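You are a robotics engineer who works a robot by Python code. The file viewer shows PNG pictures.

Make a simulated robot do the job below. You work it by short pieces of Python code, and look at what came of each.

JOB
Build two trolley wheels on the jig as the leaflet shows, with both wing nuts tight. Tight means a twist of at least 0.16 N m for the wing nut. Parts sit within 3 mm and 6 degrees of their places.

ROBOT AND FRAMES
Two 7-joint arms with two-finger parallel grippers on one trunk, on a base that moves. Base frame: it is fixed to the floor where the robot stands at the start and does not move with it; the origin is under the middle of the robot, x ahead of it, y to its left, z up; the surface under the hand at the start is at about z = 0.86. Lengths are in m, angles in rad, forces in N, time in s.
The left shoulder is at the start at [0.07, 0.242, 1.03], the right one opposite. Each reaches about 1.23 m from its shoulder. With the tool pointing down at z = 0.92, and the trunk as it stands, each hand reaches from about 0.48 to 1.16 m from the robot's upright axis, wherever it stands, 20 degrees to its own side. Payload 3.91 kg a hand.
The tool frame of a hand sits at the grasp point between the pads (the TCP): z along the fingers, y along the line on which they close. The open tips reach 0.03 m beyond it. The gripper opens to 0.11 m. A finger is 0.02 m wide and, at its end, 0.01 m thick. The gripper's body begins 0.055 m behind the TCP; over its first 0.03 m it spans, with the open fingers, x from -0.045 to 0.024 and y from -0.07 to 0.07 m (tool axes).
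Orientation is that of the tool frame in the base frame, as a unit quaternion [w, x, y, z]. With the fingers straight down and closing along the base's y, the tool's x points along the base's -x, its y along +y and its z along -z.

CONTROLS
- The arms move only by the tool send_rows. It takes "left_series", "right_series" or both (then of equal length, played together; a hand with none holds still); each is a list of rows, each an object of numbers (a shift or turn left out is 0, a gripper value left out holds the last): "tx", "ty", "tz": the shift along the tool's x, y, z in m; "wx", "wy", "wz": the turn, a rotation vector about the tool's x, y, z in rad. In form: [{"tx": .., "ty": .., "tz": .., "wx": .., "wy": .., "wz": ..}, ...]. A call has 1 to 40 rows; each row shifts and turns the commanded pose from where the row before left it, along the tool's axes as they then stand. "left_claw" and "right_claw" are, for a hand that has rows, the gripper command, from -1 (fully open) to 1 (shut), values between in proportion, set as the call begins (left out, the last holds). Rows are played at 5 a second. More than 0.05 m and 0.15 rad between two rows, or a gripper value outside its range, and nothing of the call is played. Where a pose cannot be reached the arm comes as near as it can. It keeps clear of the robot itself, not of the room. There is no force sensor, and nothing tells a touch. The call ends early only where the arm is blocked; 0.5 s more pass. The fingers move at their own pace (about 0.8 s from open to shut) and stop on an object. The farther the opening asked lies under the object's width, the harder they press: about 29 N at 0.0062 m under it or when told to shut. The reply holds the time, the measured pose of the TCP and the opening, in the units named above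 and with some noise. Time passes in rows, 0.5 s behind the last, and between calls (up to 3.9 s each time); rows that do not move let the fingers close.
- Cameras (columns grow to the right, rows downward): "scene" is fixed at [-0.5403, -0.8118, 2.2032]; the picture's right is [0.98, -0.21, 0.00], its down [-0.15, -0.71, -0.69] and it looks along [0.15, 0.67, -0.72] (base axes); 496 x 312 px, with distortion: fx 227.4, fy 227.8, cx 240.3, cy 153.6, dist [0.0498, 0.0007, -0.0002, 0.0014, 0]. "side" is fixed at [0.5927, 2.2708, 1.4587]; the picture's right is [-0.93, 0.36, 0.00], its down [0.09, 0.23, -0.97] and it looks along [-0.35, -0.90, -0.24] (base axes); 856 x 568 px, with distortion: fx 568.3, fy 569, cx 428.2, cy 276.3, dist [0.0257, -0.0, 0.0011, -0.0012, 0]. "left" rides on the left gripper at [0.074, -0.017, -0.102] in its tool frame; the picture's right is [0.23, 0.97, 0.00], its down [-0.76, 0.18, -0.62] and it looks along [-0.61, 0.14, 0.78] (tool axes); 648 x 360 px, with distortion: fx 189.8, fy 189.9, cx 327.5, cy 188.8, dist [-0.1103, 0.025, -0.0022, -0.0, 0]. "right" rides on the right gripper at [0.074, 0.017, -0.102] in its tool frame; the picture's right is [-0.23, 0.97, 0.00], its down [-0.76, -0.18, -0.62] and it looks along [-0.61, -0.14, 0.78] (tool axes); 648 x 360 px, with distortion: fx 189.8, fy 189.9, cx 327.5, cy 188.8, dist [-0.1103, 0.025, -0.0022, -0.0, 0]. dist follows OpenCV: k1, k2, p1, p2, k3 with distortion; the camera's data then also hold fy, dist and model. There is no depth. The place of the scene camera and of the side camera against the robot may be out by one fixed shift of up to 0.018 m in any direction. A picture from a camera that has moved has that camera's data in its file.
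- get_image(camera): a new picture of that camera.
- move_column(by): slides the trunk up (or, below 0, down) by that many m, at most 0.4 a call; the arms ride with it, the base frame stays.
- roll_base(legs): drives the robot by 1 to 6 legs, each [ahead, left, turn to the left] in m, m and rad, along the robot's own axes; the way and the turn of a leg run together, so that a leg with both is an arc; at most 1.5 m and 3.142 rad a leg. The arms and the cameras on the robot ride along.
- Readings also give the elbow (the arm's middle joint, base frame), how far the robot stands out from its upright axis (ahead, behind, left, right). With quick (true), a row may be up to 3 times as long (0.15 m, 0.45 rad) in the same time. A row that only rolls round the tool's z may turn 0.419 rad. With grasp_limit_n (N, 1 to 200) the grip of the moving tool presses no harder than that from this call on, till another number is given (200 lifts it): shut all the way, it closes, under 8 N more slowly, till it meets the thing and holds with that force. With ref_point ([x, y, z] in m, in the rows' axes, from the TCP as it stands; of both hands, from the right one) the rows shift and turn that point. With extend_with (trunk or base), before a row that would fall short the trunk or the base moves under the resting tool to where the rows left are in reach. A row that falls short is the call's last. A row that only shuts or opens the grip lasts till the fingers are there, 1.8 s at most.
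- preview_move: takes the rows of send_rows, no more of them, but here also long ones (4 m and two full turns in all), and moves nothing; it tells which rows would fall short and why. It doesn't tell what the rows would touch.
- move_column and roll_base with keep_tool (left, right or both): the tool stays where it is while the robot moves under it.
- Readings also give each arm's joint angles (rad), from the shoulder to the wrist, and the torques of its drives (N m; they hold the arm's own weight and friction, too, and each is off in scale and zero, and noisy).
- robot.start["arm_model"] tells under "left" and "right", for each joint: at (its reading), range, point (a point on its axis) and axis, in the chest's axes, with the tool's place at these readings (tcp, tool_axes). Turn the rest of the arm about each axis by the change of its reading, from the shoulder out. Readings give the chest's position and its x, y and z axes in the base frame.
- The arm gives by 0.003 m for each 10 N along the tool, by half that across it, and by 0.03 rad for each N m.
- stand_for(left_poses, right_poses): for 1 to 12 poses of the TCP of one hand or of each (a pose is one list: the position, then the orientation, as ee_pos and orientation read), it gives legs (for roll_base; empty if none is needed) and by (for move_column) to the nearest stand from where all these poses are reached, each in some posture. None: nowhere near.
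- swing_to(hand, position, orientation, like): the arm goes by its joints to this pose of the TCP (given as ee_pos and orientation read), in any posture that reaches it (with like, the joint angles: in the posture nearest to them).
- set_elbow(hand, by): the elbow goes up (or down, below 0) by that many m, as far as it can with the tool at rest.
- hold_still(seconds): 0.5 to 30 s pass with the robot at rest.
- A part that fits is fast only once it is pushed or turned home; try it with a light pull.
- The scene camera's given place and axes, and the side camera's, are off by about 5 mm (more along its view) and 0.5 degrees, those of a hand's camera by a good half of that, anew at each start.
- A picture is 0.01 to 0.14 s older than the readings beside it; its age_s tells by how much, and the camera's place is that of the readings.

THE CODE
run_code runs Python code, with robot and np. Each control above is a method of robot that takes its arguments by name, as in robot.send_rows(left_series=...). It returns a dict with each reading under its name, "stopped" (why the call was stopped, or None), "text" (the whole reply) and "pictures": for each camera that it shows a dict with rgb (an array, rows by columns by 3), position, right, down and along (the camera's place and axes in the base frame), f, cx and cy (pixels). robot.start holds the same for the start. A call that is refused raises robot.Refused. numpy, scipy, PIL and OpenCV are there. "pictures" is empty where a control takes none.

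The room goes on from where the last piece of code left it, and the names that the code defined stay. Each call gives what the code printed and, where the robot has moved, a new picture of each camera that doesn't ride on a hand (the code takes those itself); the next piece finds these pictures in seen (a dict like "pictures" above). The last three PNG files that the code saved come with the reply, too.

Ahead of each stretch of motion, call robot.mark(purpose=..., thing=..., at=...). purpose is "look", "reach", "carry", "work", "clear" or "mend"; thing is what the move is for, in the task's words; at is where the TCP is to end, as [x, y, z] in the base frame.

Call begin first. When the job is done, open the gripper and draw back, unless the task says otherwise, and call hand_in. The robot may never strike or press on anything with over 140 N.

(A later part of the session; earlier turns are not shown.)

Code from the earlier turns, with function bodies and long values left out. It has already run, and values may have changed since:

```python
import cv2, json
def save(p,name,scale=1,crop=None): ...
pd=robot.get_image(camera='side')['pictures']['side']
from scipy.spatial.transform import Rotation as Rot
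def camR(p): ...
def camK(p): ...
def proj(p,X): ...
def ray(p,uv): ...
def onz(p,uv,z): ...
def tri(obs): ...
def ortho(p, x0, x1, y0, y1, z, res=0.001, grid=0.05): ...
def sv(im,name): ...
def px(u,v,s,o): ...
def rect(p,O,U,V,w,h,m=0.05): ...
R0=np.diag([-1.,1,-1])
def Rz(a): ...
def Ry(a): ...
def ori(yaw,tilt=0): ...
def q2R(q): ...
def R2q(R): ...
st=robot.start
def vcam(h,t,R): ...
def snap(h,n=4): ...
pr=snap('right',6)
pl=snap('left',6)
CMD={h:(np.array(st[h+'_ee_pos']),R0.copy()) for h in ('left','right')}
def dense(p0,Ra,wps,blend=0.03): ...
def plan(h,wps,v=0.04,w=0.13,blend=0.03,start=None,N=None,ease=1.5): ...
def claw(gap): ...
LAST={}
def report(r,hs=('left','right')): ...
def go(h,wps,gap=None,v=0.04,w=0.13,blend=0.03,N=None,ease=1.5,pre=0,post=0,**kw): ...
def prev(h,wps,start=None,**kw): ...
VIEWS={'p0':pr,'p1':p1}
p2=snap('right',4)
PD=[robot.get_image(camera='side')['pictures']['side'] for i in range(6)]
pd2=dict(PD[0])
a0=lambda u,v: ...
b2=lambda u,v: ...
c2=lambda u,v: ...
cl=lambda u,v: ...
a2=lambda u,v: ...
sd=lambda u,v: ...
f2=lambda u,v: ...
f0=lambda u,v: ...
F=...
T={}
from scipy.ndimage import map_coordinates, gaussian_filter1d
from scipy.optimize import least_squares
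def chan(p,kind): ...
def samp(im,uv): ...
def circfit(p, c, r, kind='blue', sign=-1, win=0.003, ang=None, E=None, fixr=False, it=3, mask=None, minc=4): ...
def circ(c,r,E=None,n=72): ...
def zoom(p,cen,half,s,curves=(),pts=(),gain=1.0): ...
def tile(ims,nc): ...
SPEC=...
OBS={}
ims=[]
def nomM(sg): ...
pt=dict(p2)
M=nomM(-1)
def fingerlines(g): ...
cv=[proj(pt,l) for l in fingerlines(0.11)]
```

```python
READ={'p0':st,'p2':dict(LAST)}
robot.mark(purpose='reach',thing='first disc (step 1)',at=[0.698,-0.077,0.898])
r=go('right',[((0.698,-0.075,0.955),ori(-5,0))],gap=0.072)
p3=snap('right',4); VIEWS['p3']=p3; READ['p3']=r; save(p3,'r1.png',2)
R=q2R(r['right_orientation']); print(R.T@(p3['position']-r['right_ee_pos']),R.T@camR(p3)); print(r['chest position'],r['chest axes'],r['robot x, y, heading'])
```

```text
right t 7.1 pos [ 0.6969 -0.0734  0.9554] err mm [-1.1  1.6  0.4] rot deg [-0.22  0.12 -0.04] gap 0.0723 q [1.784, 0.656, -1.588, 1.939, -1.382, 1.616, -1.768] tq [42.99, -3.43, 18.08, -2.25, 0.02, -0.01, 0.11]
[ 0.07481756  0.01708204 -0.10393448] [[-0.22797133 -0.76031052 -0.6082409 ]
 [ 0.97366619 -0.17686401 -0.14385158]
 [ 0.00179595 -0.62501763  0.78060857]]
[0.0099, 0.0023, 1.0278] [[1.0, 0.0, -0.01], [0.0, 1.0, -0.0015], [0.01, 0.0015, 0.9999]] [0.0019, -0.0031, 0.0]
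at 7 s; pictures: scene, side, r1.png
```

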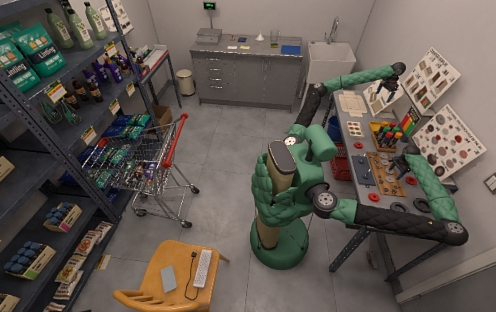

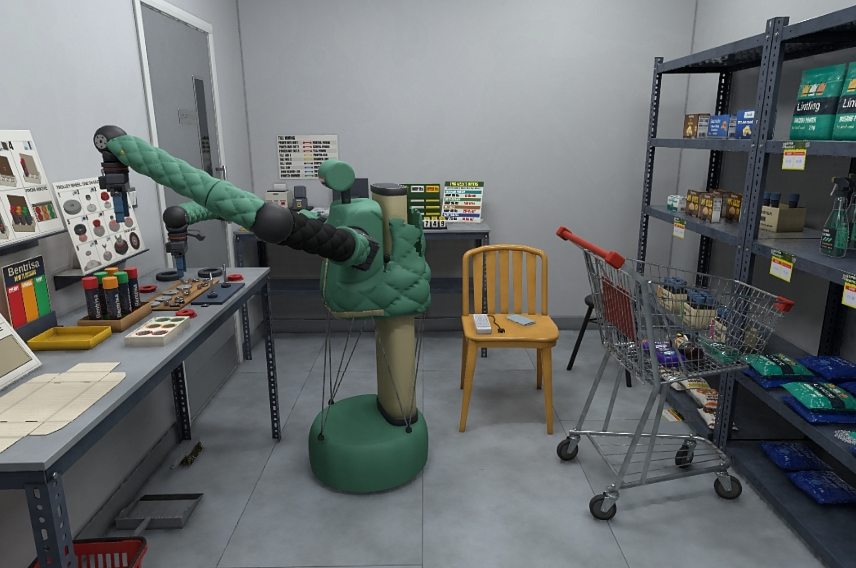

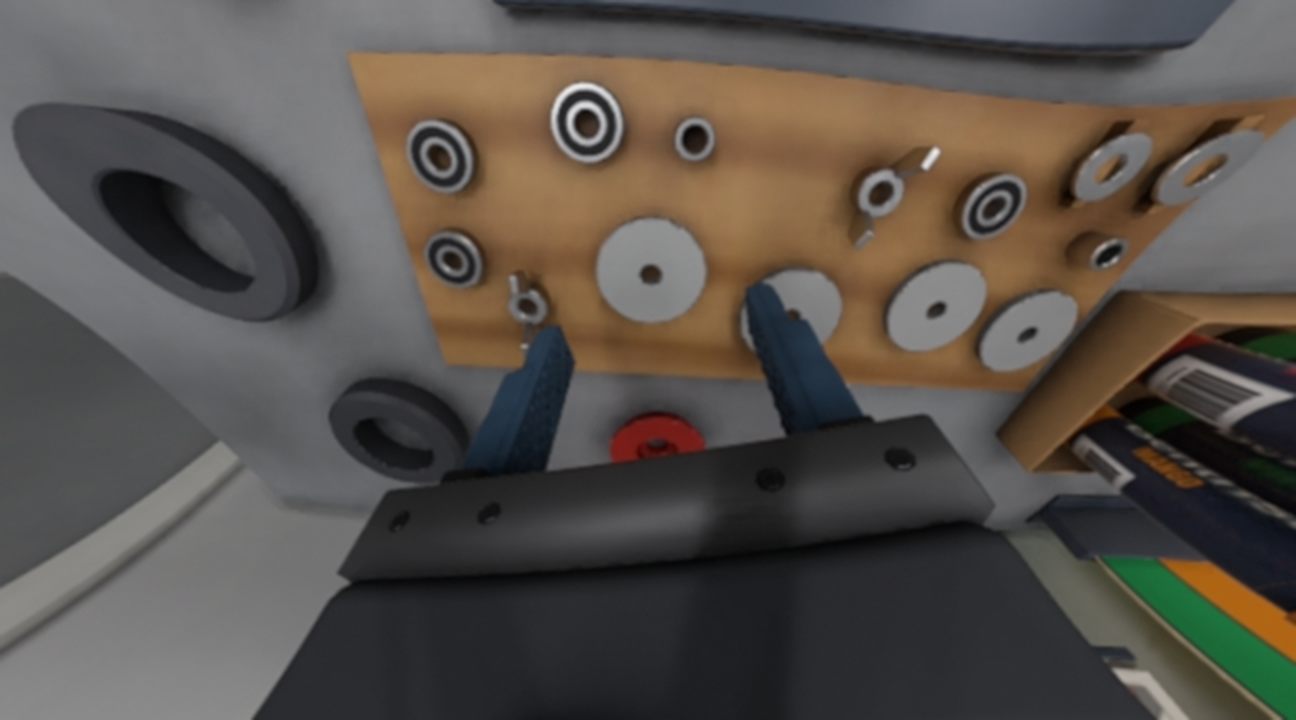

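```python
C0=np.array([0.074,0.017,-0.102]); M0=nomM(-1)
Ms=[q2R(READ[k]['right_orientation']).T@camR(VIEWS[k]) for k in ('p0','p2','p3')]
print(np.mean(Ms,0),M0)
f3=lambda u,v:px(u,v,2,(0,0))
init3={'B1':(440,156),'B2':(453,259),'B3':(586,123),'B4':(993,206),'D1':(651,271),'D3':(936,308),'D4':(1028,332),'W1':(1111,169),'W2':(1208,167),'S1':(694,138),'S2':(1108,253)}
ims=[]
for k,uv in init3.items():
    r0,kind,sg,win=SPEC[k[0]]
    o=circfit(p3,onz(p3,f3(*uv),T[k][2]),r0,kind,sg,win)
    print(k,np.round(o['c'],4),round(o['r']*2e3,2),o['n'],round(o['mad']*1e3,2)); OBS[('p3',k)]=o['uv']
    ims.append(zoom(p3,o['uv'],30,5,[proj(p3,circ(o['c'],o['r']))],[o['uv']]))
sv(tile(ims,4),'a.png')
def perturb(p,d):
    # d: shift and turn in the camera's own axes
    q=dict(p); R=camR(p); q['position']=p['position']+R@d[:3]; A=R@Rot.from_rotvec(d[3:6]).as_matrix()
    q.update(right=A[:,0],down=A[:,1],along=A[:,2]); return q
SIG={}
def ba(obs,views,sp=0.0003,sr=0.0007,extra=None,verbose=True):
    names=sorted({k for v,k in obs if v in views}); names=[k for k in names if sum((v,k) in obs for v in views)>=2]
    X0=np.array([tri([(VIEWS[v],obs[(v,k)]) for v in views if (v,k) in obs])[0] for k in names])
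    nv=len(views); per={v:[(i,k) for i,k in enumerate(names) if (v,k) in obs] for v in views}
    def res(x,show=False):
        m=x[:6]; dv=x[6:6+6*nv].reshape(nv,6); X=x[6+6*nv:].reshape(-1,3); out=[m[:3]/0.002,m[3:]/0.004,(dv[:,:3]/sp).ravel(),(dv[:,3:]/sr).ravel()]
        for j,v in enumerate(views):
            if not per[v]: continue
            q=perturb(VIEWS[v],m+dv[j]); idx=[i for i,k in per[v]]
            e=proj(q,X[idx])-np.array([obs[(v,k)] for i,k in per[v]])
            s=np.array([SIG.get(k,0.12 if k[0]=='B' else 0.25) for i,k in per[v]])
            if show: print(v,'dv',np.round(dv[j]*1e3,2),{k:tuple(np.round(e[n],1).tolist()) for n,(i,k) in enumerate(per[v])})
            out.append((e/s[:,None]).ravel())
        if extra: out.append(extra(m,dict(zip(names,X))))
        return np.concatenate(out)
    x0=np.r_[np.zeros(6+6*nv),X0.ravel()]
    o=least_squares(res,x0,x_scale=0.001,loss='soft_l1',f_scale=1.5)
    cov=np.linalg.inv(o.jac.T@o.jac); sd_=np.sqrt(np.diag(cov))
    if verbose:
        res(o.x,True); print('cost',o.cost,'mount',np.round(o.x[:6]*1e3,2),'+-',np.round(sd_[:6]*1e3,2),'tool',np.round(M0@o.x[:3]*1e3,2),'+-',np.round(np.sqrt(np.diag(M0@cov[:3,:3]@M0.T))*1e3,2))
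        for i,k in enumerate(names): print(k,np.round(o.x[6+6*nv+3*i:][:3],4),np.round(sd_[6+6*nv+3*i:][:3]*1e3,1))
    return o.x[:6],dict(zip(names,o.x[6+6*nv:].reshape(-1,3))),dict(zip(views,o.x[6:6+6*nv].reshape(nv,6)))
SIG.update(S2=0.6,W2=0.4)
m,PT,DV=ba(OBS,['p0','p2','p3'])
```

```text
[[-2.26999025e-01 -7.60353965e-01 -6.08545726e-01]
 [ 9.73891841e-01 -1.77671820e-01 -1.41285920e-01]
 [-6.96700762e-04 -6.24731815e-01  7.80835193e-01]] [[-2.26162329e-01 -7.61021306e-01 -6.08027280e-01]
 [ 9.74089614e-01 -1.76793470e-01 -1.41044295e-01]
 [-1.57539374e-04 -6.24171964e-01  7.81286973e-01]]
B1 [ 0.6145 -0.1487  0.8768] 20.59 72 0.12
B2 [ 0.6576 -0.1721  0.8761] 20.65 72 0.06
B3 [ 0.6256 -0.0812  0.8778] 20.68 72 0.2
B4 [0.7138 0.094  0.8757] 20.94 72 0.05
D1 [ 0.6977 -0.0776  0.8761] 55.87 72 0.15
D3 [0.7646 0.0704 0.8766] 56.23 72 0.27
D4 [0.8025 0.1331 0.8748] 57.81 72 0.32
W1 [0.7092 0.1401 0.8795] 26.31 72 0.2
W2 [0.7235 0.1781 0.8789] 26.27 61 0.39
S1 [ 0.6443 -0.0408  0.8853] 15.51 72 0.05
S2 [0.7527 0.1538 0.8829] 16.26 72 0.38
p0 dv [-0.01 -0.19 -0.04  0.47 -0.03 -0.29] {'B1': (0.0, -0.0), 'B2': (-0.0, -0.0), 'B3': (0.0, 0.1), 'B4': (0.0, -0.0), 'D1': (-0.0, 0.0), 'D2': (-0.1, -0.1), 'D3': (-0.0, -0.0), 'D4': (-0.1, 0.0), 'S1': (-0.1, -0.1), 'S2': (-0.1, -0.2), 'W1': (-0.0, -0.1), 'W2': (-0.0, -0.3)}
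p2 dv [ 0.05  0.24 -0.25 -0.41 -0.04  0.16] {'B1': (-0.1, -0.0), 'B2': (-0.1, 0.1), 'B3': (0.1, -0.0), 'D1': (0.0, 0.1), 'D2': (0.1, 0.0), 'S1': (0.2, 0.1), 'S2': (0.1, -0.1), 'W1': (0.1, 0.1), 'W2': (0.1, -0.0)}
p3 dv [-0.01 -0.05  0.29 -0.04  0.16 -0.05] {'B1': (0.0, 0.1), 'B2': (0.0, -0.0), 'B3': (-0.1, -0.0), 'B4': (-0.0, 0.0), 'D1': (0.0, -0.0), 'D3': (0.0, 0.0), 'D4': (0.0, -0.0), 'S1': (-0.0, -0.0), 'S2': (0.0, 0.1), 'W1': (-0.0, -0.0), 'W2': (-0.0, 0.1)}
cost 8.360229705963034 mount [  1.14  -0.52  -0.42   0.26   3.64 -12.8 ] +- [1.75 1.82 1.89 2.29 2.55 3.23] tool [ 0.4   1.26 -0.01] +- [1.61 1.8  2.04]
B1 [ 0.6154 -0.1475  0.8786] [1.9 2.  2.1]
B2 [ 0.6582 -0.1698  0.8784] [1.9 1.9 2.1]
B3 [ 0.6254 -0.0807  0.8786] [1.7 1.9 2.2]
B4 [0.7097 0.0924 0.8785] [1.5 2.  2.5]
D1 [ 0.6973 -0.0762  0.8765] [1.7 1.8 2.3]
D2 [ 0.743  -0.0101  0.8767] [1.6 1.7 2.3]
D3 [0.7618 0.0718 0.8766] [1.8 1.9 2.7]
D4 [0.7961 0.1319 0.8772] [1.8 2.1 2.6]
S1 [ 0.6437 -0.0402  0.8853] [1.6 1.8 2.3]
S2 [0.7474 0.1518 0.885 ] [1.7 2.  2.6]
W1 [0.705  0.1385 0.8811] [1.4 1.6 2.3]
W2 [0.7185 0.1756 0.8808] [1.4 1.7 2.4]
at 7 s; pictures: a.png
```

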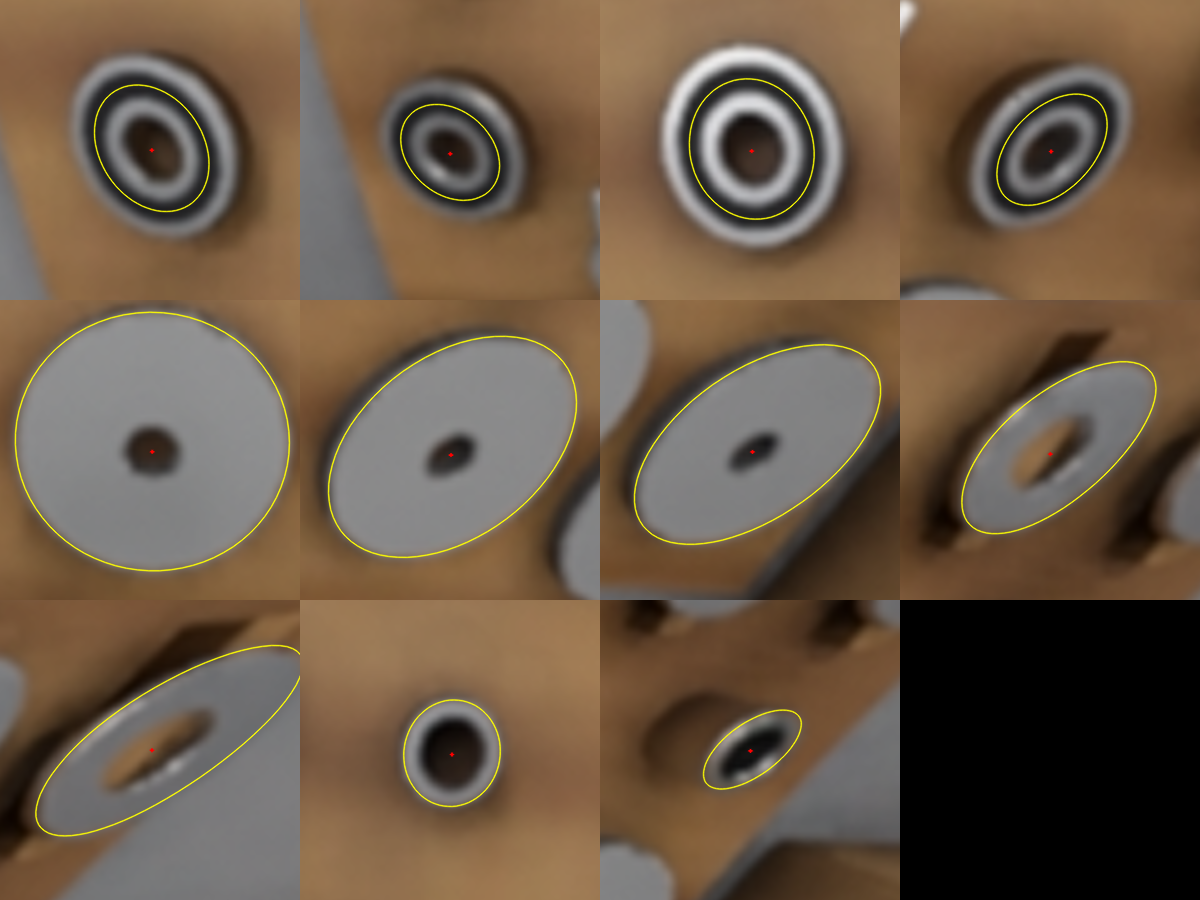

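```python
def toolcam(p,m):
    q=dict(p); q.update(position=C0.copy(),right=M0[:,0],down=M0[:,1],along=M0[:,2]); return perturb(q,m)
def fing_edges(g,hx=0.01,th=0.01,zt=0.03):
    E={}
    for s in(-1,1):
        y=s*g/2
        E[(s,'far')]=(np.array([-hx,y,zt-0.004]),np.array([-hx,y,zt-0.04]))
        E[(s,'tipin')]=(np.array([-hx+0.003,y,zt]),np.array([hx-0.003,y,zt]))
        E[(s,'tipnear')]=(np.array([hx,y+s*0.002,zt]),np.array([hx,y+s*(th-0.003),zt]))
        E[(s,'out')]=(np.array([hx,y+s*th,zt-0.004]),np.array([hx,y+s*th,zt-0.02]))
    return E
def edge_pts(p,q,A,B,cen,win=4,n=14,kind=None):
    a=p['rgb'].astype(np.float32); im=a[...,0]
    t=np.linspace(0,1,n)[:,None]; uv=proj(q,A+t*(B-A)); d=uv[-1]-uv[0]; nrm=np.array([-d[1],d[0]])/np.linalg.norm(d)
    if nrm@(uv.mean(0)-cen)<0: nrm=-nrm
    s=np.linspace(-win,win,81); I=samp(im,uv[:,None]+s[None,:,None]*nrm)
    g=gaussian_filter1d(I,3,axis=1,order=1,mode='nearest'); j=g.argmax(1); ok=(j>3)&(j<77)&(g.max(1)>0.8)
    return (uv+s[j][:,None]*nrm)[ok]
def linedist(q,A,B,uv):
    # pixel distance of uv from the image of line AB
    n=np.cross(A-q['position'],B-q['position']); n/=np.linalg.norm(n); return ray(q,uv)@n*q['f']
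FV=[(VIEWS['p0'],0.1099),(p2,0.1099),(p3,0.0723)]
x=np.r_[m[:3]+M0.T@np.array([0.001,0,0.003]),0.0095,0.009]
for it in range(3):
    q=toolcam(p2,np.r_[x[:3],m[3:]]); FE=[]
    for i,(p,g) in enumerate(FV):
        for (s,k),(A,B) in fing_edges(g,x[3],x[4]).items():
            cen=proj(q,np.array([0.005,s*(g/2+0.003),0.015]))
            uv=edge_pts(p,q,A,B,cen,4 if it==0 else 2)
            if len(uv): FE.append((i,g,s,k,uv))
    def res(x):
        q=toolcam(p2,np.r_[x[:3],m[3:]])
        return np.concatenate([linedist(q,*fing_edges(g,x[3],x[4])[(s,k)],uv) for i,g,s,k,uv in FE])
    o=least_squares(res,x,x_scale=0.001,loss='cauchy',f_scale=0.3); x=o.x
    print(np.round(M0@x[:3]*1e3,2),x[3:],np.median(np.abs(o.fun)),len(o.fun))
q=toolcam(p2,np.r_[x[:3],m[3:]])
for i,g,s,k,uv in FE: print(i,s,k,len(uv),np.round(np.median(linedist(q,*fing_edges(g,x[3],x[4])[(s,k)],uv)),2))
ims=[]
for i,(p,g) in enumerate(FV):
    for s in(-1,1):
        ims.append(zoom(p,proj(q,np.array([0,s*g/2,0.015])),28,8,[proj(q,np.array(e)) for e in fing_edges(g,x[3],x[4]).values()],[e[4] for e in FE if e[0]==i],gain=1.6))
sv(tile(ims,3),'a.png')
```

```text
[0.99 0.48 3.34] [0.00944951 0.00920587] 0.25182585750021896 334
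[1.08 0.51 3.34] [0.00938256 0.00930522] 0.23370626210018808 297
[1.08 0.5  3.34] [0.00937797 0.00929239] 0.2322072134282739 298
0 -1 far 14 -0.18
0 -1 tipin 14 -0.1
0 -1 tipnear 14 -0.02
0 -1 out 14 -0.38
0 1 far 11 -0.22
0 1 tipin 14 -0.21
0 1 tipnear 14 -1.02
0 1 out 14 -0.1
1 -1 far 14 -0.19
1 -1 tipin 14 -0.19
1 -1 tipnear 14 -0.04
1 -1 out 14 -0.38
1 1 far 13 -0.22
1 1 tipin 14 -0.16
1 1 tipnear 14 -0.96
1 1 out 5 -0.18
2 -1 far 14 0.17
2 -1 tipin 14 -0.35
2 -1 tipnear 1 -0.19
2 -1 out 9 -0.07
2 1 far 14 -0.02
2 1 tipin 14 -0.29
2 1 tipnear 7 -1.09
2 1 out 14 -0.24
at 7 s; pictures: a.png
```

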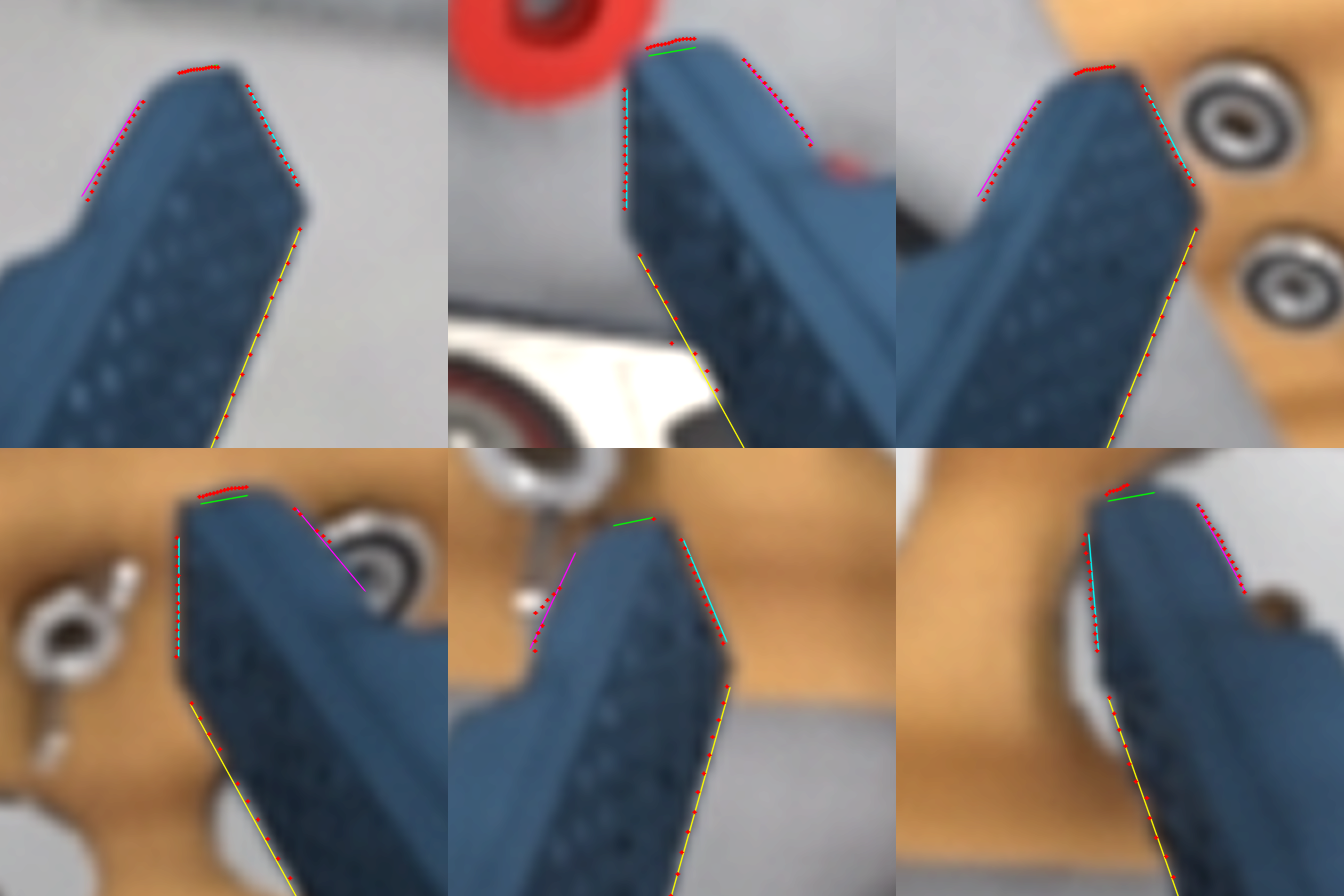

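```python
def fextra(m,P):
    q=toolcam(p2,m)
    return np.array([np.median(linedist(q,*fing_edges(g,0.0094,0.0093)[(s,k)],uv)) for i,g,s,k,uv in FE if k!='out' and len(uv)>5 and i!=1])/0.35
m,PT,DV=ba(OBS,['p0','p2','p3'],extra=fextra); print(fextra(m,PT)*0.35)
def cal(p,v=None): 
    return perturb(p,m+(DV[v] if v in DV else 0))
CV={v:cal(VIEWS[v],v) for v in VIEWS}
def edge_line(p,A,B,kind,win=3,n=30):
    im=chan(p,kind) if isinstance(kind,str) else kind
    t=np.linspace(0,1,n)[:,None]; uv=proj(p,A+t*(B-A)); d=np.gradient(uv,axis=0); nrm=np.stack([-d[:,1],d[:,0]],1); nrm/=np.linalg.norm(nrm,axis=1,keepdims=True)
    s=np.linspace(-win,win,81); I=samp(im,uv[:,None]+s[None,:,None]*nrm[:,None])
    g=np.abs(gaussian_filter1d(I,3,axis=1,order=1,mode='nearest')); j=g.argmax(1); ok=(j>3)&(j<77)&(uv[:,0]>2)&(uv[:,0]<645)&(uv[:,1]>2)
    return (uv+s[j][:,None]*nrm)[ok]
for k,o in {'NR':[('p0',a0(133,77)[1]),('p2',f3(496,314)),('p3',f3(348,53))],'FR':[('p0',a0(33,668)[1]),('p2',b2(203,632)[1]),('p3',f3(444,363))]}.items():
    X,e=tri([(CV[v],uv) for v,uv in o]); PT['tray'+k]=X; print(k,X,e)
ims=[]
for v in('p0','p2','p3'):
    for k in('trayNR','trayFR'): ims.append(zoom(CV[v],proj(CV[v],PT[k]),12,10,pts=[proj(CV[v],PT[k])]))
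for k,z in(('D1',0),('B3',0),('S1',0)):
    o=PT[k]; p=CV['p3']
    for rr_,kind,sg in {'D1':[(0.028,'blue',-1),(0.0055,'blue',1)],'B3':[(0.015,'blue',-1),(0.0052,'blue',1)],'S1':[(0.008,'blue',-1),(0.0055,'blue',1)]}[k]:
        f=circfit(p,o,rr_,kind,sg,0.002); print(k,np.round(f['c'],4),round(f['r']*2e3,2))
sv(tile(ims,6),'a.png')
```

```text
p0 dv [-0.15 -0.31 -0.05  0.76 -0.32 -0.62] {'B1': (0.0, -0.0), 'B2': (-0.0, -0.0), 'B3': (0.0, 0.1), 'B4': (-0.0, 0.0), 'D1': (-0.0, 0.0), 'D2': (-0.1, -0.1), 'D3': (-0.0, -0.0), 'D4': (-0.1, 0.0), 'S1': (-0.1, -0.1), 'S2': (-0.1, -0.2), 'W1': (-0.0, -0.1), 'W2': (-0.0, -0.3)}
p2 dv [ 0.23  0.49 -0.21 -0.73  0.25  0.15] {'B1': (-0.1, -0.0), 'B2': (-0.1, 0.1), 'B3': (0.1, -0.0), 'D1': (0.0, 0.1), 'D2': (0.1, 0.0), 'S1': (0.2, 0.1), 'S2': (0.1, -0.1), 'W1': (0.1, 0.1), 'W2': (0.1, -0.0)}
p3 dv [ 0.   -0.13  0.22  0.04  0.19 -0.03] {'B1': (0.0, 0.0), 'B2': (0.0, -0.0), 'B3': (-0.1, -0.0), 'B4': (0.0, -0.0), 'D1': (0.0, -0.0), 'D3': (0.0, 0.0), 'D4': (0.0, -0.0), 'S1': (-0.0, -0.0), 'S2': (0.0, 0.1), 'W1': (-0.0, -0.0), 'W2': (-0.0, 0.1)}
cost 12.291338834915454 mount [ 0.6  -2.31  1.83  2.16  2.16 -9.26] +- [0.34 0.36 0.41 2.15 2.09 1.94] tool [0.51 0.74 2.87] +- [0.35 0.32 0.43]
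B1 [ 0.6145 -0.1477  0.8756] [0.5 0.5 0.7]
B2 [ 0.6572 -0.1701  0.8753] [0.6 0.5 0.7]
B3 [ 0.6248 -0.0808  0.8758] [0.5 0.4 0.8]
B4 [0.7097 0.0919 0.8757] [0.8 1.1 1.5]
D1 [ 0.6966 -0.0766  0.8735] [0.6 0.4 1.1]
D2 [ 0.7426 -0.0108  0.8738] [0.8 0.6 1.2]
D3 [0.7617 0.071  0.8738] [1.2 1.2 1.7]
D4 [0.7961 0.131  0.8744] [1.3 1.5 1.7]
S1 [ 0.6432 -0.0404  0.8825] [0.5 0.4 1.1]
S2 [0.7475 0.151  0.8823] [1.2 1.4 1.6]
W1 [0.7051 0.1379 0.8785] [0.7 0.7 1.1]
W2 [0.7188 0.175  0.8782] [0.8 1.  1.3]
[-0.34419087 -0.10854423 -0.25657282 -0.08020476  0.09907987 -0.17732837
 -0.03663549 -0.32521118 -0.01818479 -0.04455804 -0.32220734]
NR [ 0.56710093 -0.16561486  0.86429185] [array([0.24, 0.76]), array([-1.03, -0.01]), array([ 1.11, -0.5 ])]
FR [ 0.71478068 -0.22238443  0.86596152] [array([0.14, 0.19]), array([-0.48,  0.18]), array([ 0.6 , -0.38])]
D1 [ 0.6966 -0.0766  0.8735] 55.65
D1 [ 0.6968 -0.0766  0.8735] 10.66
B3 [ 0.6247 -0.0807  0.8758] 29.17
B3 [ 0.6247 -0.0807  0.8758] 10.85
S1 [ 0.6432 -0.0404  0.8825] 15.48
S1 [ 0.6432 -0.0403  0.8825] 10.54
at 7 s; pictures: a.png
```

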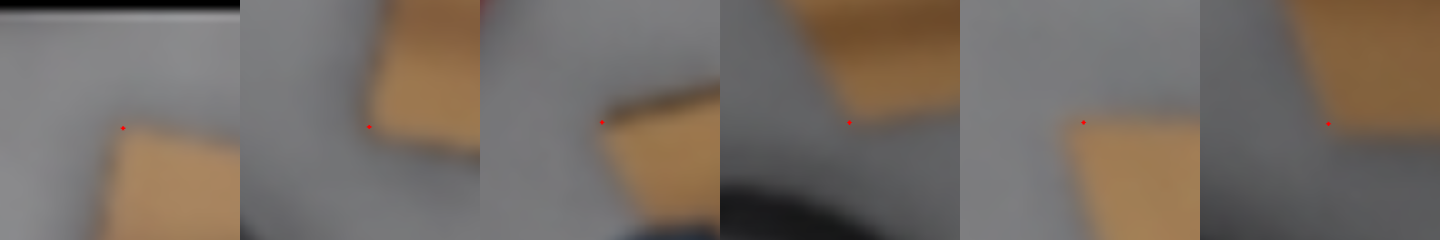

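```python
def toolpose(p):
    R=camR(p)@M0.T; return p['position']-R@C0,R
def rv(R): return np.round(np.degrees(Rot.from_matrix(R).as_rotvec()),2)
for v,c in(('p0',(st['right_ee_pos'],R0)),('p1',((0.72,-0.09,1.23),ori(-8,55))),('p2',((0.58,0,1.05),ori(-21))),('p3',CMD['right'])):
    t,R=toolpose(VIEWS[v]); print(v,np.round((t-c[0])*1e3,2),rv(R@c[1].T))
LOG=[]
def look(name=None,n=3,h='right'):
    p=snap(h,n); t,R=toolpose(p); p['tool']=(t,R); p['cmd']=CMD[h]; p['gap']=LAST.get(h+'_finger_gap')
    print(name,'tool',np.round(t,4),'-cmd',np.round((t-CMD[h][0])*1e3,2),rv(R@CMD[h][1].T))
    LOG.append((name,t,R,CMD[h],dict(LAST)))
    if name: VIEWS[name]=p
    return p
t,R=toolpose(p3); e=t-CMD['right'][0]
tgt=np.array([PT['D1'][0],PT['D1'][1],0.8985])-e
r=go('right',[(tgt,ori(-5))],v=0.025)
p4=look('p4'); c=cal(p4)
f=circfit(c,PT['D1'],0.028,'blue',-1,0.003,ang=np.r_[-50:51:5,130:231:5]); t,R=p4['tool']; print('disc',f['c'],f['r'],'in tool',R.T@(f['c']-t))
f=circfit(c,PT['D1'],0.0054,'blue',1,0.002); print('hole',f['c'],f['r'],'in tool',R.T@(f['c']-t))
sv(zoom(c,(330,160),(110,70),6),'a.png')
```

```text
p0 [ 0.66 -0.42  1.34] [-0.04  0.06 -0.12]
p1 [-2.25 -2.22  2.37] [ 0.05 -0.04  0.07]
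p2 [-2.19 -2.45  1.95] [-0.15  0.42  0.1 ]
p3 [-1.9   1.4   2.42] [-0.35  0.1  -0.15]
right t 8.3 pos [ 0.6974 -0.081   0.8984] err mm [-1.1 -3.   2.3] rot deg [ 0.    0.   -0.16] gap 0.0724 q [1.716, 0.672, -1.625, 1.963, -1.461, 1.557, -1.765] tq [39.81, -2.95, 16.31, -1.24, 0.03, 0.06, 0.08]
p4 tool [ 0.6963 -0.0805  0.8989] -cmd [-2.18 -2.44  2.81] [-0.07  0.03 -0.12]
disc [ 0.69693233 -0.07756117  0.87351989] 0.02791506482023488 in tool [-0.00035505  0.00297044  0.02536251]
hole [ 0.69691148 -0.07758665  0.87351989] 0.005372738029865402 in tool [-0.00033655  0.0029432   0.02536255]
at 8 s; pictures: scene, side, a.png
```

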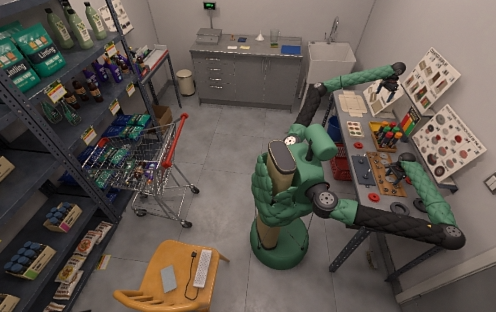

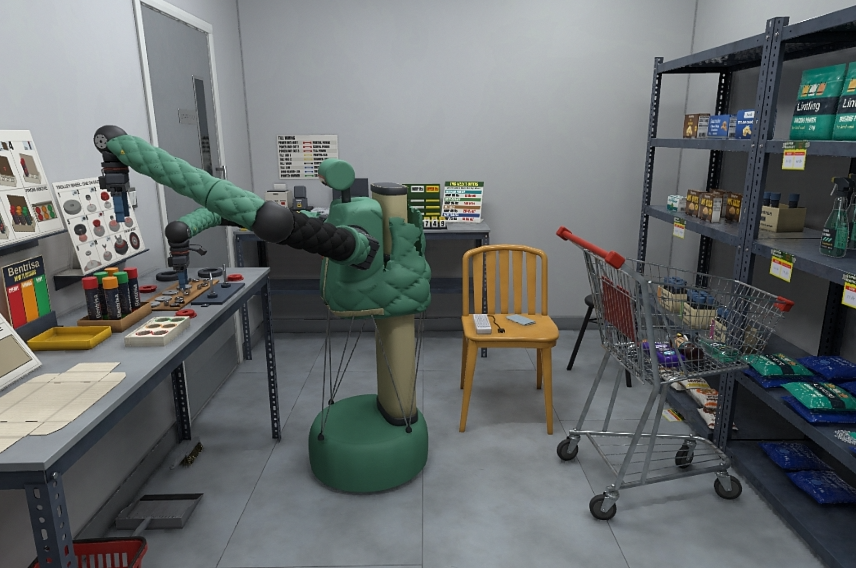

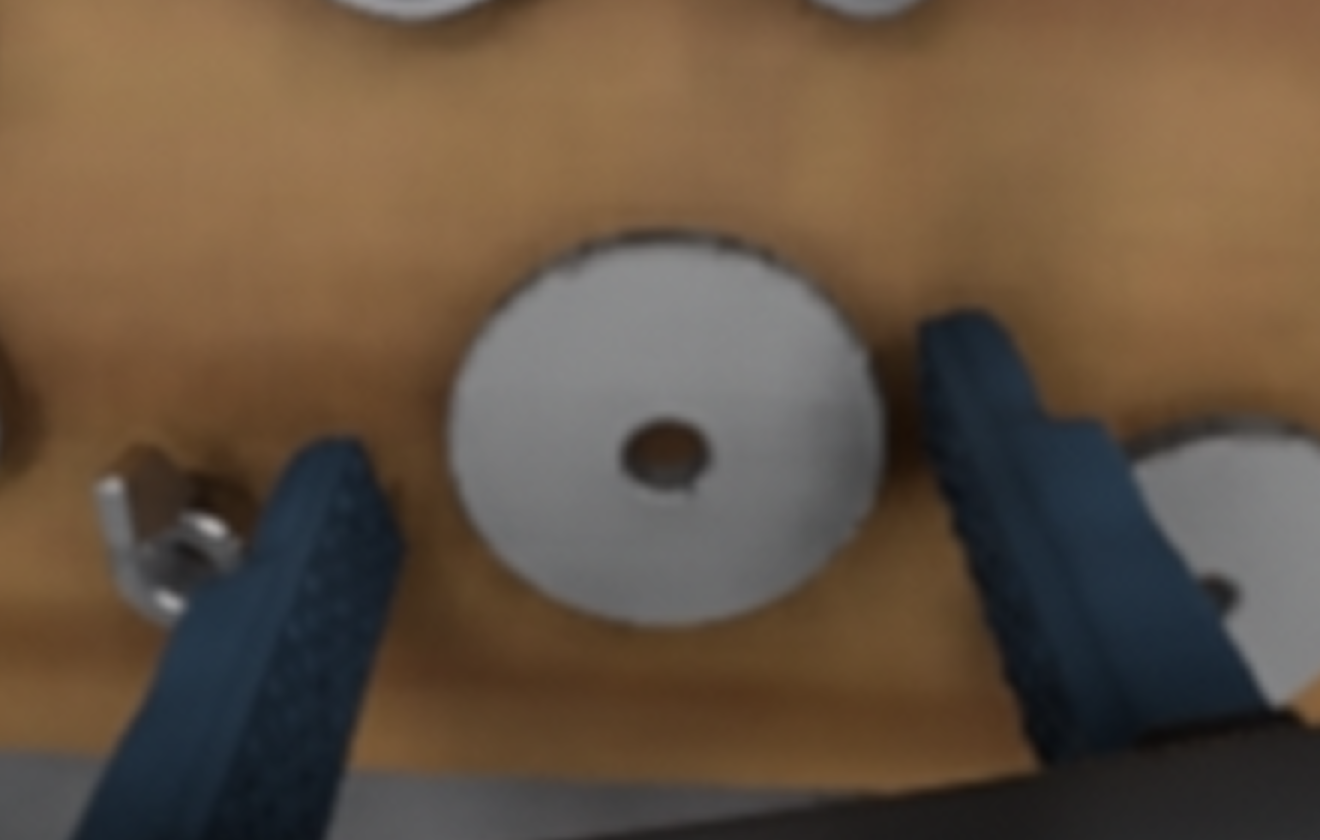

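```python
p4b=look('p4b'); c=cal(p4b); t,R=p4b['tool']
f=circfit(c,PT['D1'],0.0054,'blue',1,0.002); print('hole',f['c'],f['r'],'in tool',R.T@(f['c']-t))
AM=robot.start['arm_model']
def fk(h,q,r=None,jac=False):
    a=AM[h]; Rr=np.eye(3); tt=np.zeros(3); axs=[];pts=[]
    for i in range(7):
        ax=np.array(a['axis'][i]); ax=ax/np.linalg.norm(ax); pp=np.array(a['point'][i])
        axs.append(Rr@ax); pts.append(Rr@pp+tt)
        Ri=Rot.from_rotvec(ax*(q[i]-a['at'][i])).as_matrix()
        tt=tt+Rr@(pp-Ri@pp); Rr=Rr@Ri
    P=Rr@np.array(a['tcp'])+tt; A=Rr@np.array(a['tool_axes']).T
    r=r or LAST; Cc=np.array(r['chest axes']).T; cp=np.array(r['chest position'])
    if not jac: return cp+Cc@P,Cc@A
    J=np.array([np.r_[Cc@np.cross(axs[i],P-pts[i]),Cc@axs[i]] for i in range(7)]).T
    return cp+Cc@P,Cc@A,J
P,A,J=fk('right',LAST['right_joint angles'],jac=True)
print(P,LAST['right_ee_pos'],rv(A@R.T)); print(np.round(J,3)); print(LAST['text'])
```

```text
p4b tool [ 0.6963 -0.0805  0.8989] -cmd [-2.18 -2.44  2.81] [-0.07  0.03 -0.12]
hole [ 0.69691435 -0.07762762  0.87351989] 0.00539820972042841 in tool [-0.00034306  0.00290265  0.0253626 ]
[ 0.68816326 -0.08126747  0.90518459] [0.6974, -0.081, 0.8984] [ 0.1  -0.59  0.01]
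[[ 0.128  0.16   0.061 -0.474 -0.182 -0.053 -0.   ]
 [ 0.001 -0.594  0.17   0.154  0.053 -0.182 -0.   ]
 [ 0.619  0.024  0.51  -0.06  -0.002 -0.001 -0.   ]
 [ 0.     0.145  0.774 -0.111  0.28  -0.96   0.01 ]
 [-1.    -0.001 -0.622  0.043  0.96   0.279  0.   ]
 [ 0.001 -0.99   0.114  0.993 -0.011 -0.009 -1.   ]]
t: 8.3
left_ee_pos: [0.8133, 0.41, 1.2409]
left_orientation: [-0.001, 0.0, 1.0, -0.001]
left_finger_gap: 0.1095
left_joint angles: [2.059, 0.853, -1.539, 1.377, 1.822, -2.011, 0.586]
left_joint torques: [45.82, -13.39, 15.51, -3.47, 0.15, 0.2, -0.35]
left_elbow: [0.4068, 0.6276, 1.2126]
right_ee_pos: [0.6974, -0.081, 0.8984]
right_orientation: [0.0, 0.045, 0.999, 0.0]
right_finger_gap: 0.0724
right_joint angles: [1.716, 0.672, -1.625, 1.963, -1.461, 1.557, -1.765]
right_joint torques: [39.81, -2.95, 16.31, -1.24, 0.03, 0.06, 0.08]
right_elbow: [0.5129, -0.5497, 1.0976]
right joints allow a turn about the tool's z of: [5.061, -1.222]
trunk travel left (down, up): [-0.475, 0.465]
robot x, y, heading: [0.0019, -0.0031, 0.0]
stands out: [0.879, 0.27, 0.71, 0.628]
chest position: [0.0092, 0.0004, 1.0323]
chest axes: [[1.0, 0.0, -0.0096], [-0.0001, 1.0, -0.0015], [0.0096, 0.0015, 1.0]]
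at 8 s; pictures: none, as the robot has not moved
```

```python
r=go('right',[(CMD['right'][0]+[0,0.0025,-0.0005],ori(-5))],gap=0.0,post=2)
p5=look('p5'); c=cal(p5); t,R=p5['tool']
f=circfit(c,PT['D1'],0.0054,'blue',1,0.002); print('hole',f['c'],f['r'],'in tool',R.T@(f['c']-t))
f=circfit(c,PT['D1'],0.028,'blue',-1,0.003,ang=np.r_[-50:51:5,130:231:5]); print('disc',f['c'],f['r'],'in tool',R.T@(f['c']-t))
sv(zoom(c,(330,160),(110,70),6),'a.png')
# axle tips from the view over the jig
for k,uv,cuv in(('A',a2(1333,315)[1],a2(1090,205)[1]),('B',a2(155,562)[1],a2(228,395)[1])):
    f=circfit(CV['p2'],onz(CV['p2'],uv,0.968),0.0042,'gray',-1,0.0015); OBS[('p2','tip'+k)]=f['uv']; print(k,f['c'],f['r'],f['mad'],onz(CV['p2'],cuv,0.885))
```

```text
right t 9.5 pos [ 0.6971 -0.0776  0.8976] err mm [-1.4 -2.1  2. ] rot deg [ 0.11 -0.   -0.16] gap 0.0534 q [1.716, 0.668, -1.625, 1.962, -1.461, 1.557, -1.763] tq [40.06, -4.14, 15.45, -1.37, 0.2, 0.18, 0.13]
p5 tool [ 0.697  -0.0779  0.8984] -cmd [-1.55 -2.37  2.84] [-0.    0.07 -0.16]
hole [ 0.69676618 -0.078163    0.87351989] 0.005351325077779374 in tool [ 0.0001314  -0.00028934  0.0248962 ]
disc [ 0.69669746 -0.07824663  0.87351989] 0.027759311776475518 in tool [ 0.00019232 -0.00037882  0.02489629]
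A [0.59611612 0.10987571 0.968     ] 0.003963943663779266 4.558574156369229e-05 [0.59527393 0.11107385 0.885     ]
B [ 0.54654917 -0.02115436  0.968     ] 0.0038923731670238615 0.00010074867581463115 [ 0.54533528 -0.02078443  0.885     ]
at 10 s; pictures: scene, side, a.png
```

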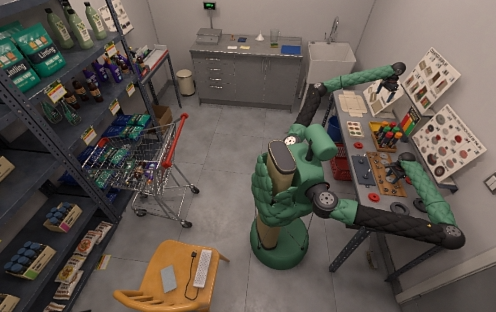

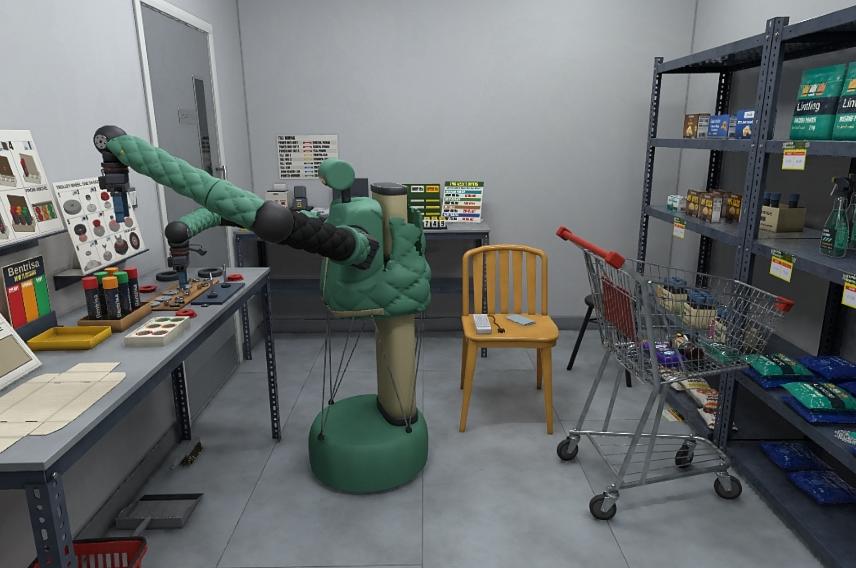

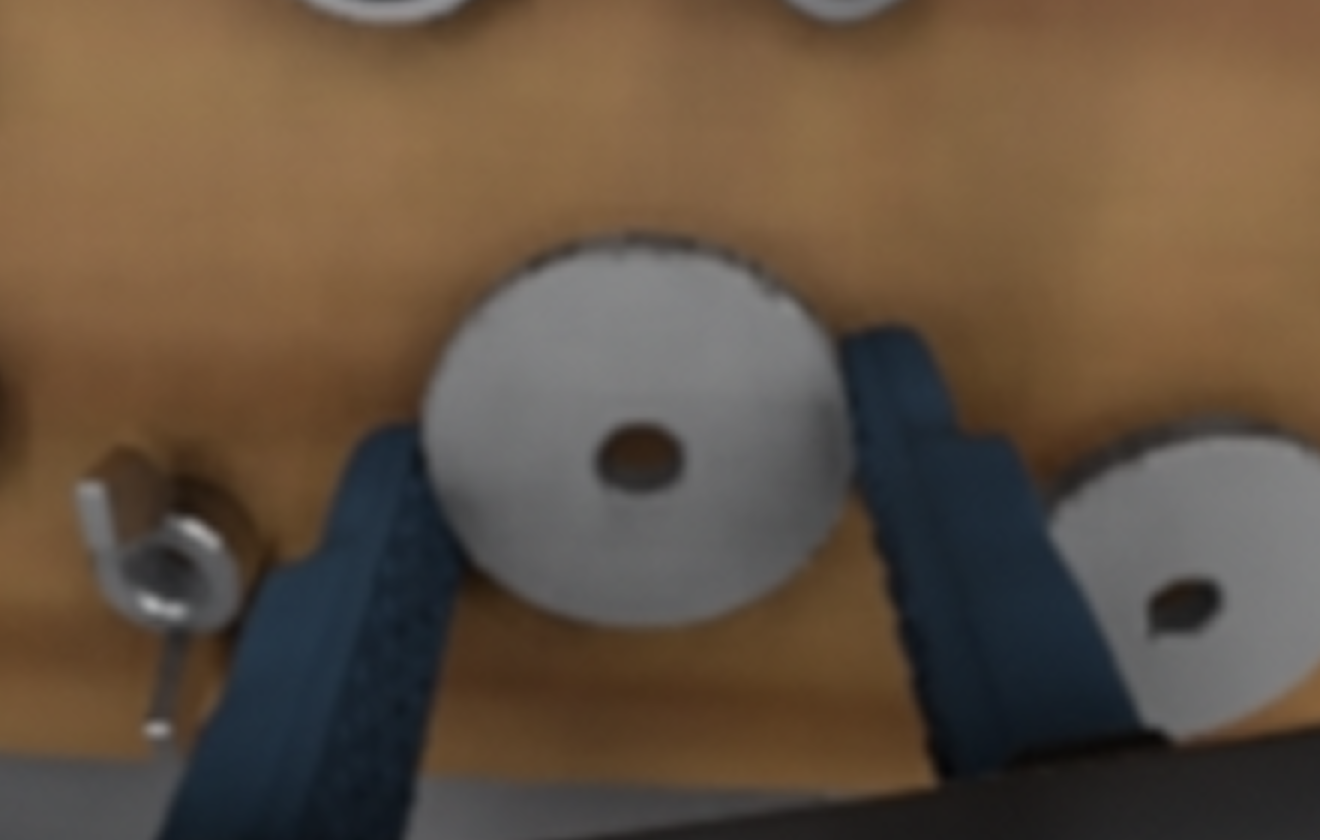

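```python
OFF=np.array([-0.0018,-0.0024,0.0026])
def hd(yaw): return np.array([np.cos(np.radians(yaw)),np.sin(np.radians(yaw)),0])
def W(p,R,b=None): return (np.array(p,float)-OFF,R) if b is None else (np.array(p,float)-OFF,R,b)
Bx=np.array([0.5465,-0.0212,0.968])
robot.mark(purpose='carry',thing='first disc onto the right axle',at=[0.5465,-0.021,0.922])
tg=Bx+0.045*hd(-21)+[0,0,0.042]
r=go('right',[W((0.697,-0.078,0.97),ori(-8),0.05),W((0.63,-0.053,1.01),ori(-19),0.04),W(tg,ori(-21))],v=0.035)
p6=look('p6'); save(p6,'r1.png',2); c=cal(p6)
sv(zoom(c,(320,110),(60,90),7),'a.png')
```

```text
right t 11.3 pos [ 0.5882 -0.0371  1.0085] err mm [-2.1 -2.2  1.1] rot deg [-0.27 -0.18  0.13] gap 0.0534 q [1.881, 0.63, -1.55, 2.122, -1.262, 1.614, -1.276] tq [38.77, -4.77, 17.06, -4.84, 0.07, -0.06, 0.12]
p6 tool [ 0.5885 -0.0364  1.0084] -cmd [-1.78 -1.44  1.05] [-0.3  -0.11  0.05]
at 11 s; pictures: scene, side, r1.png, a.png
```

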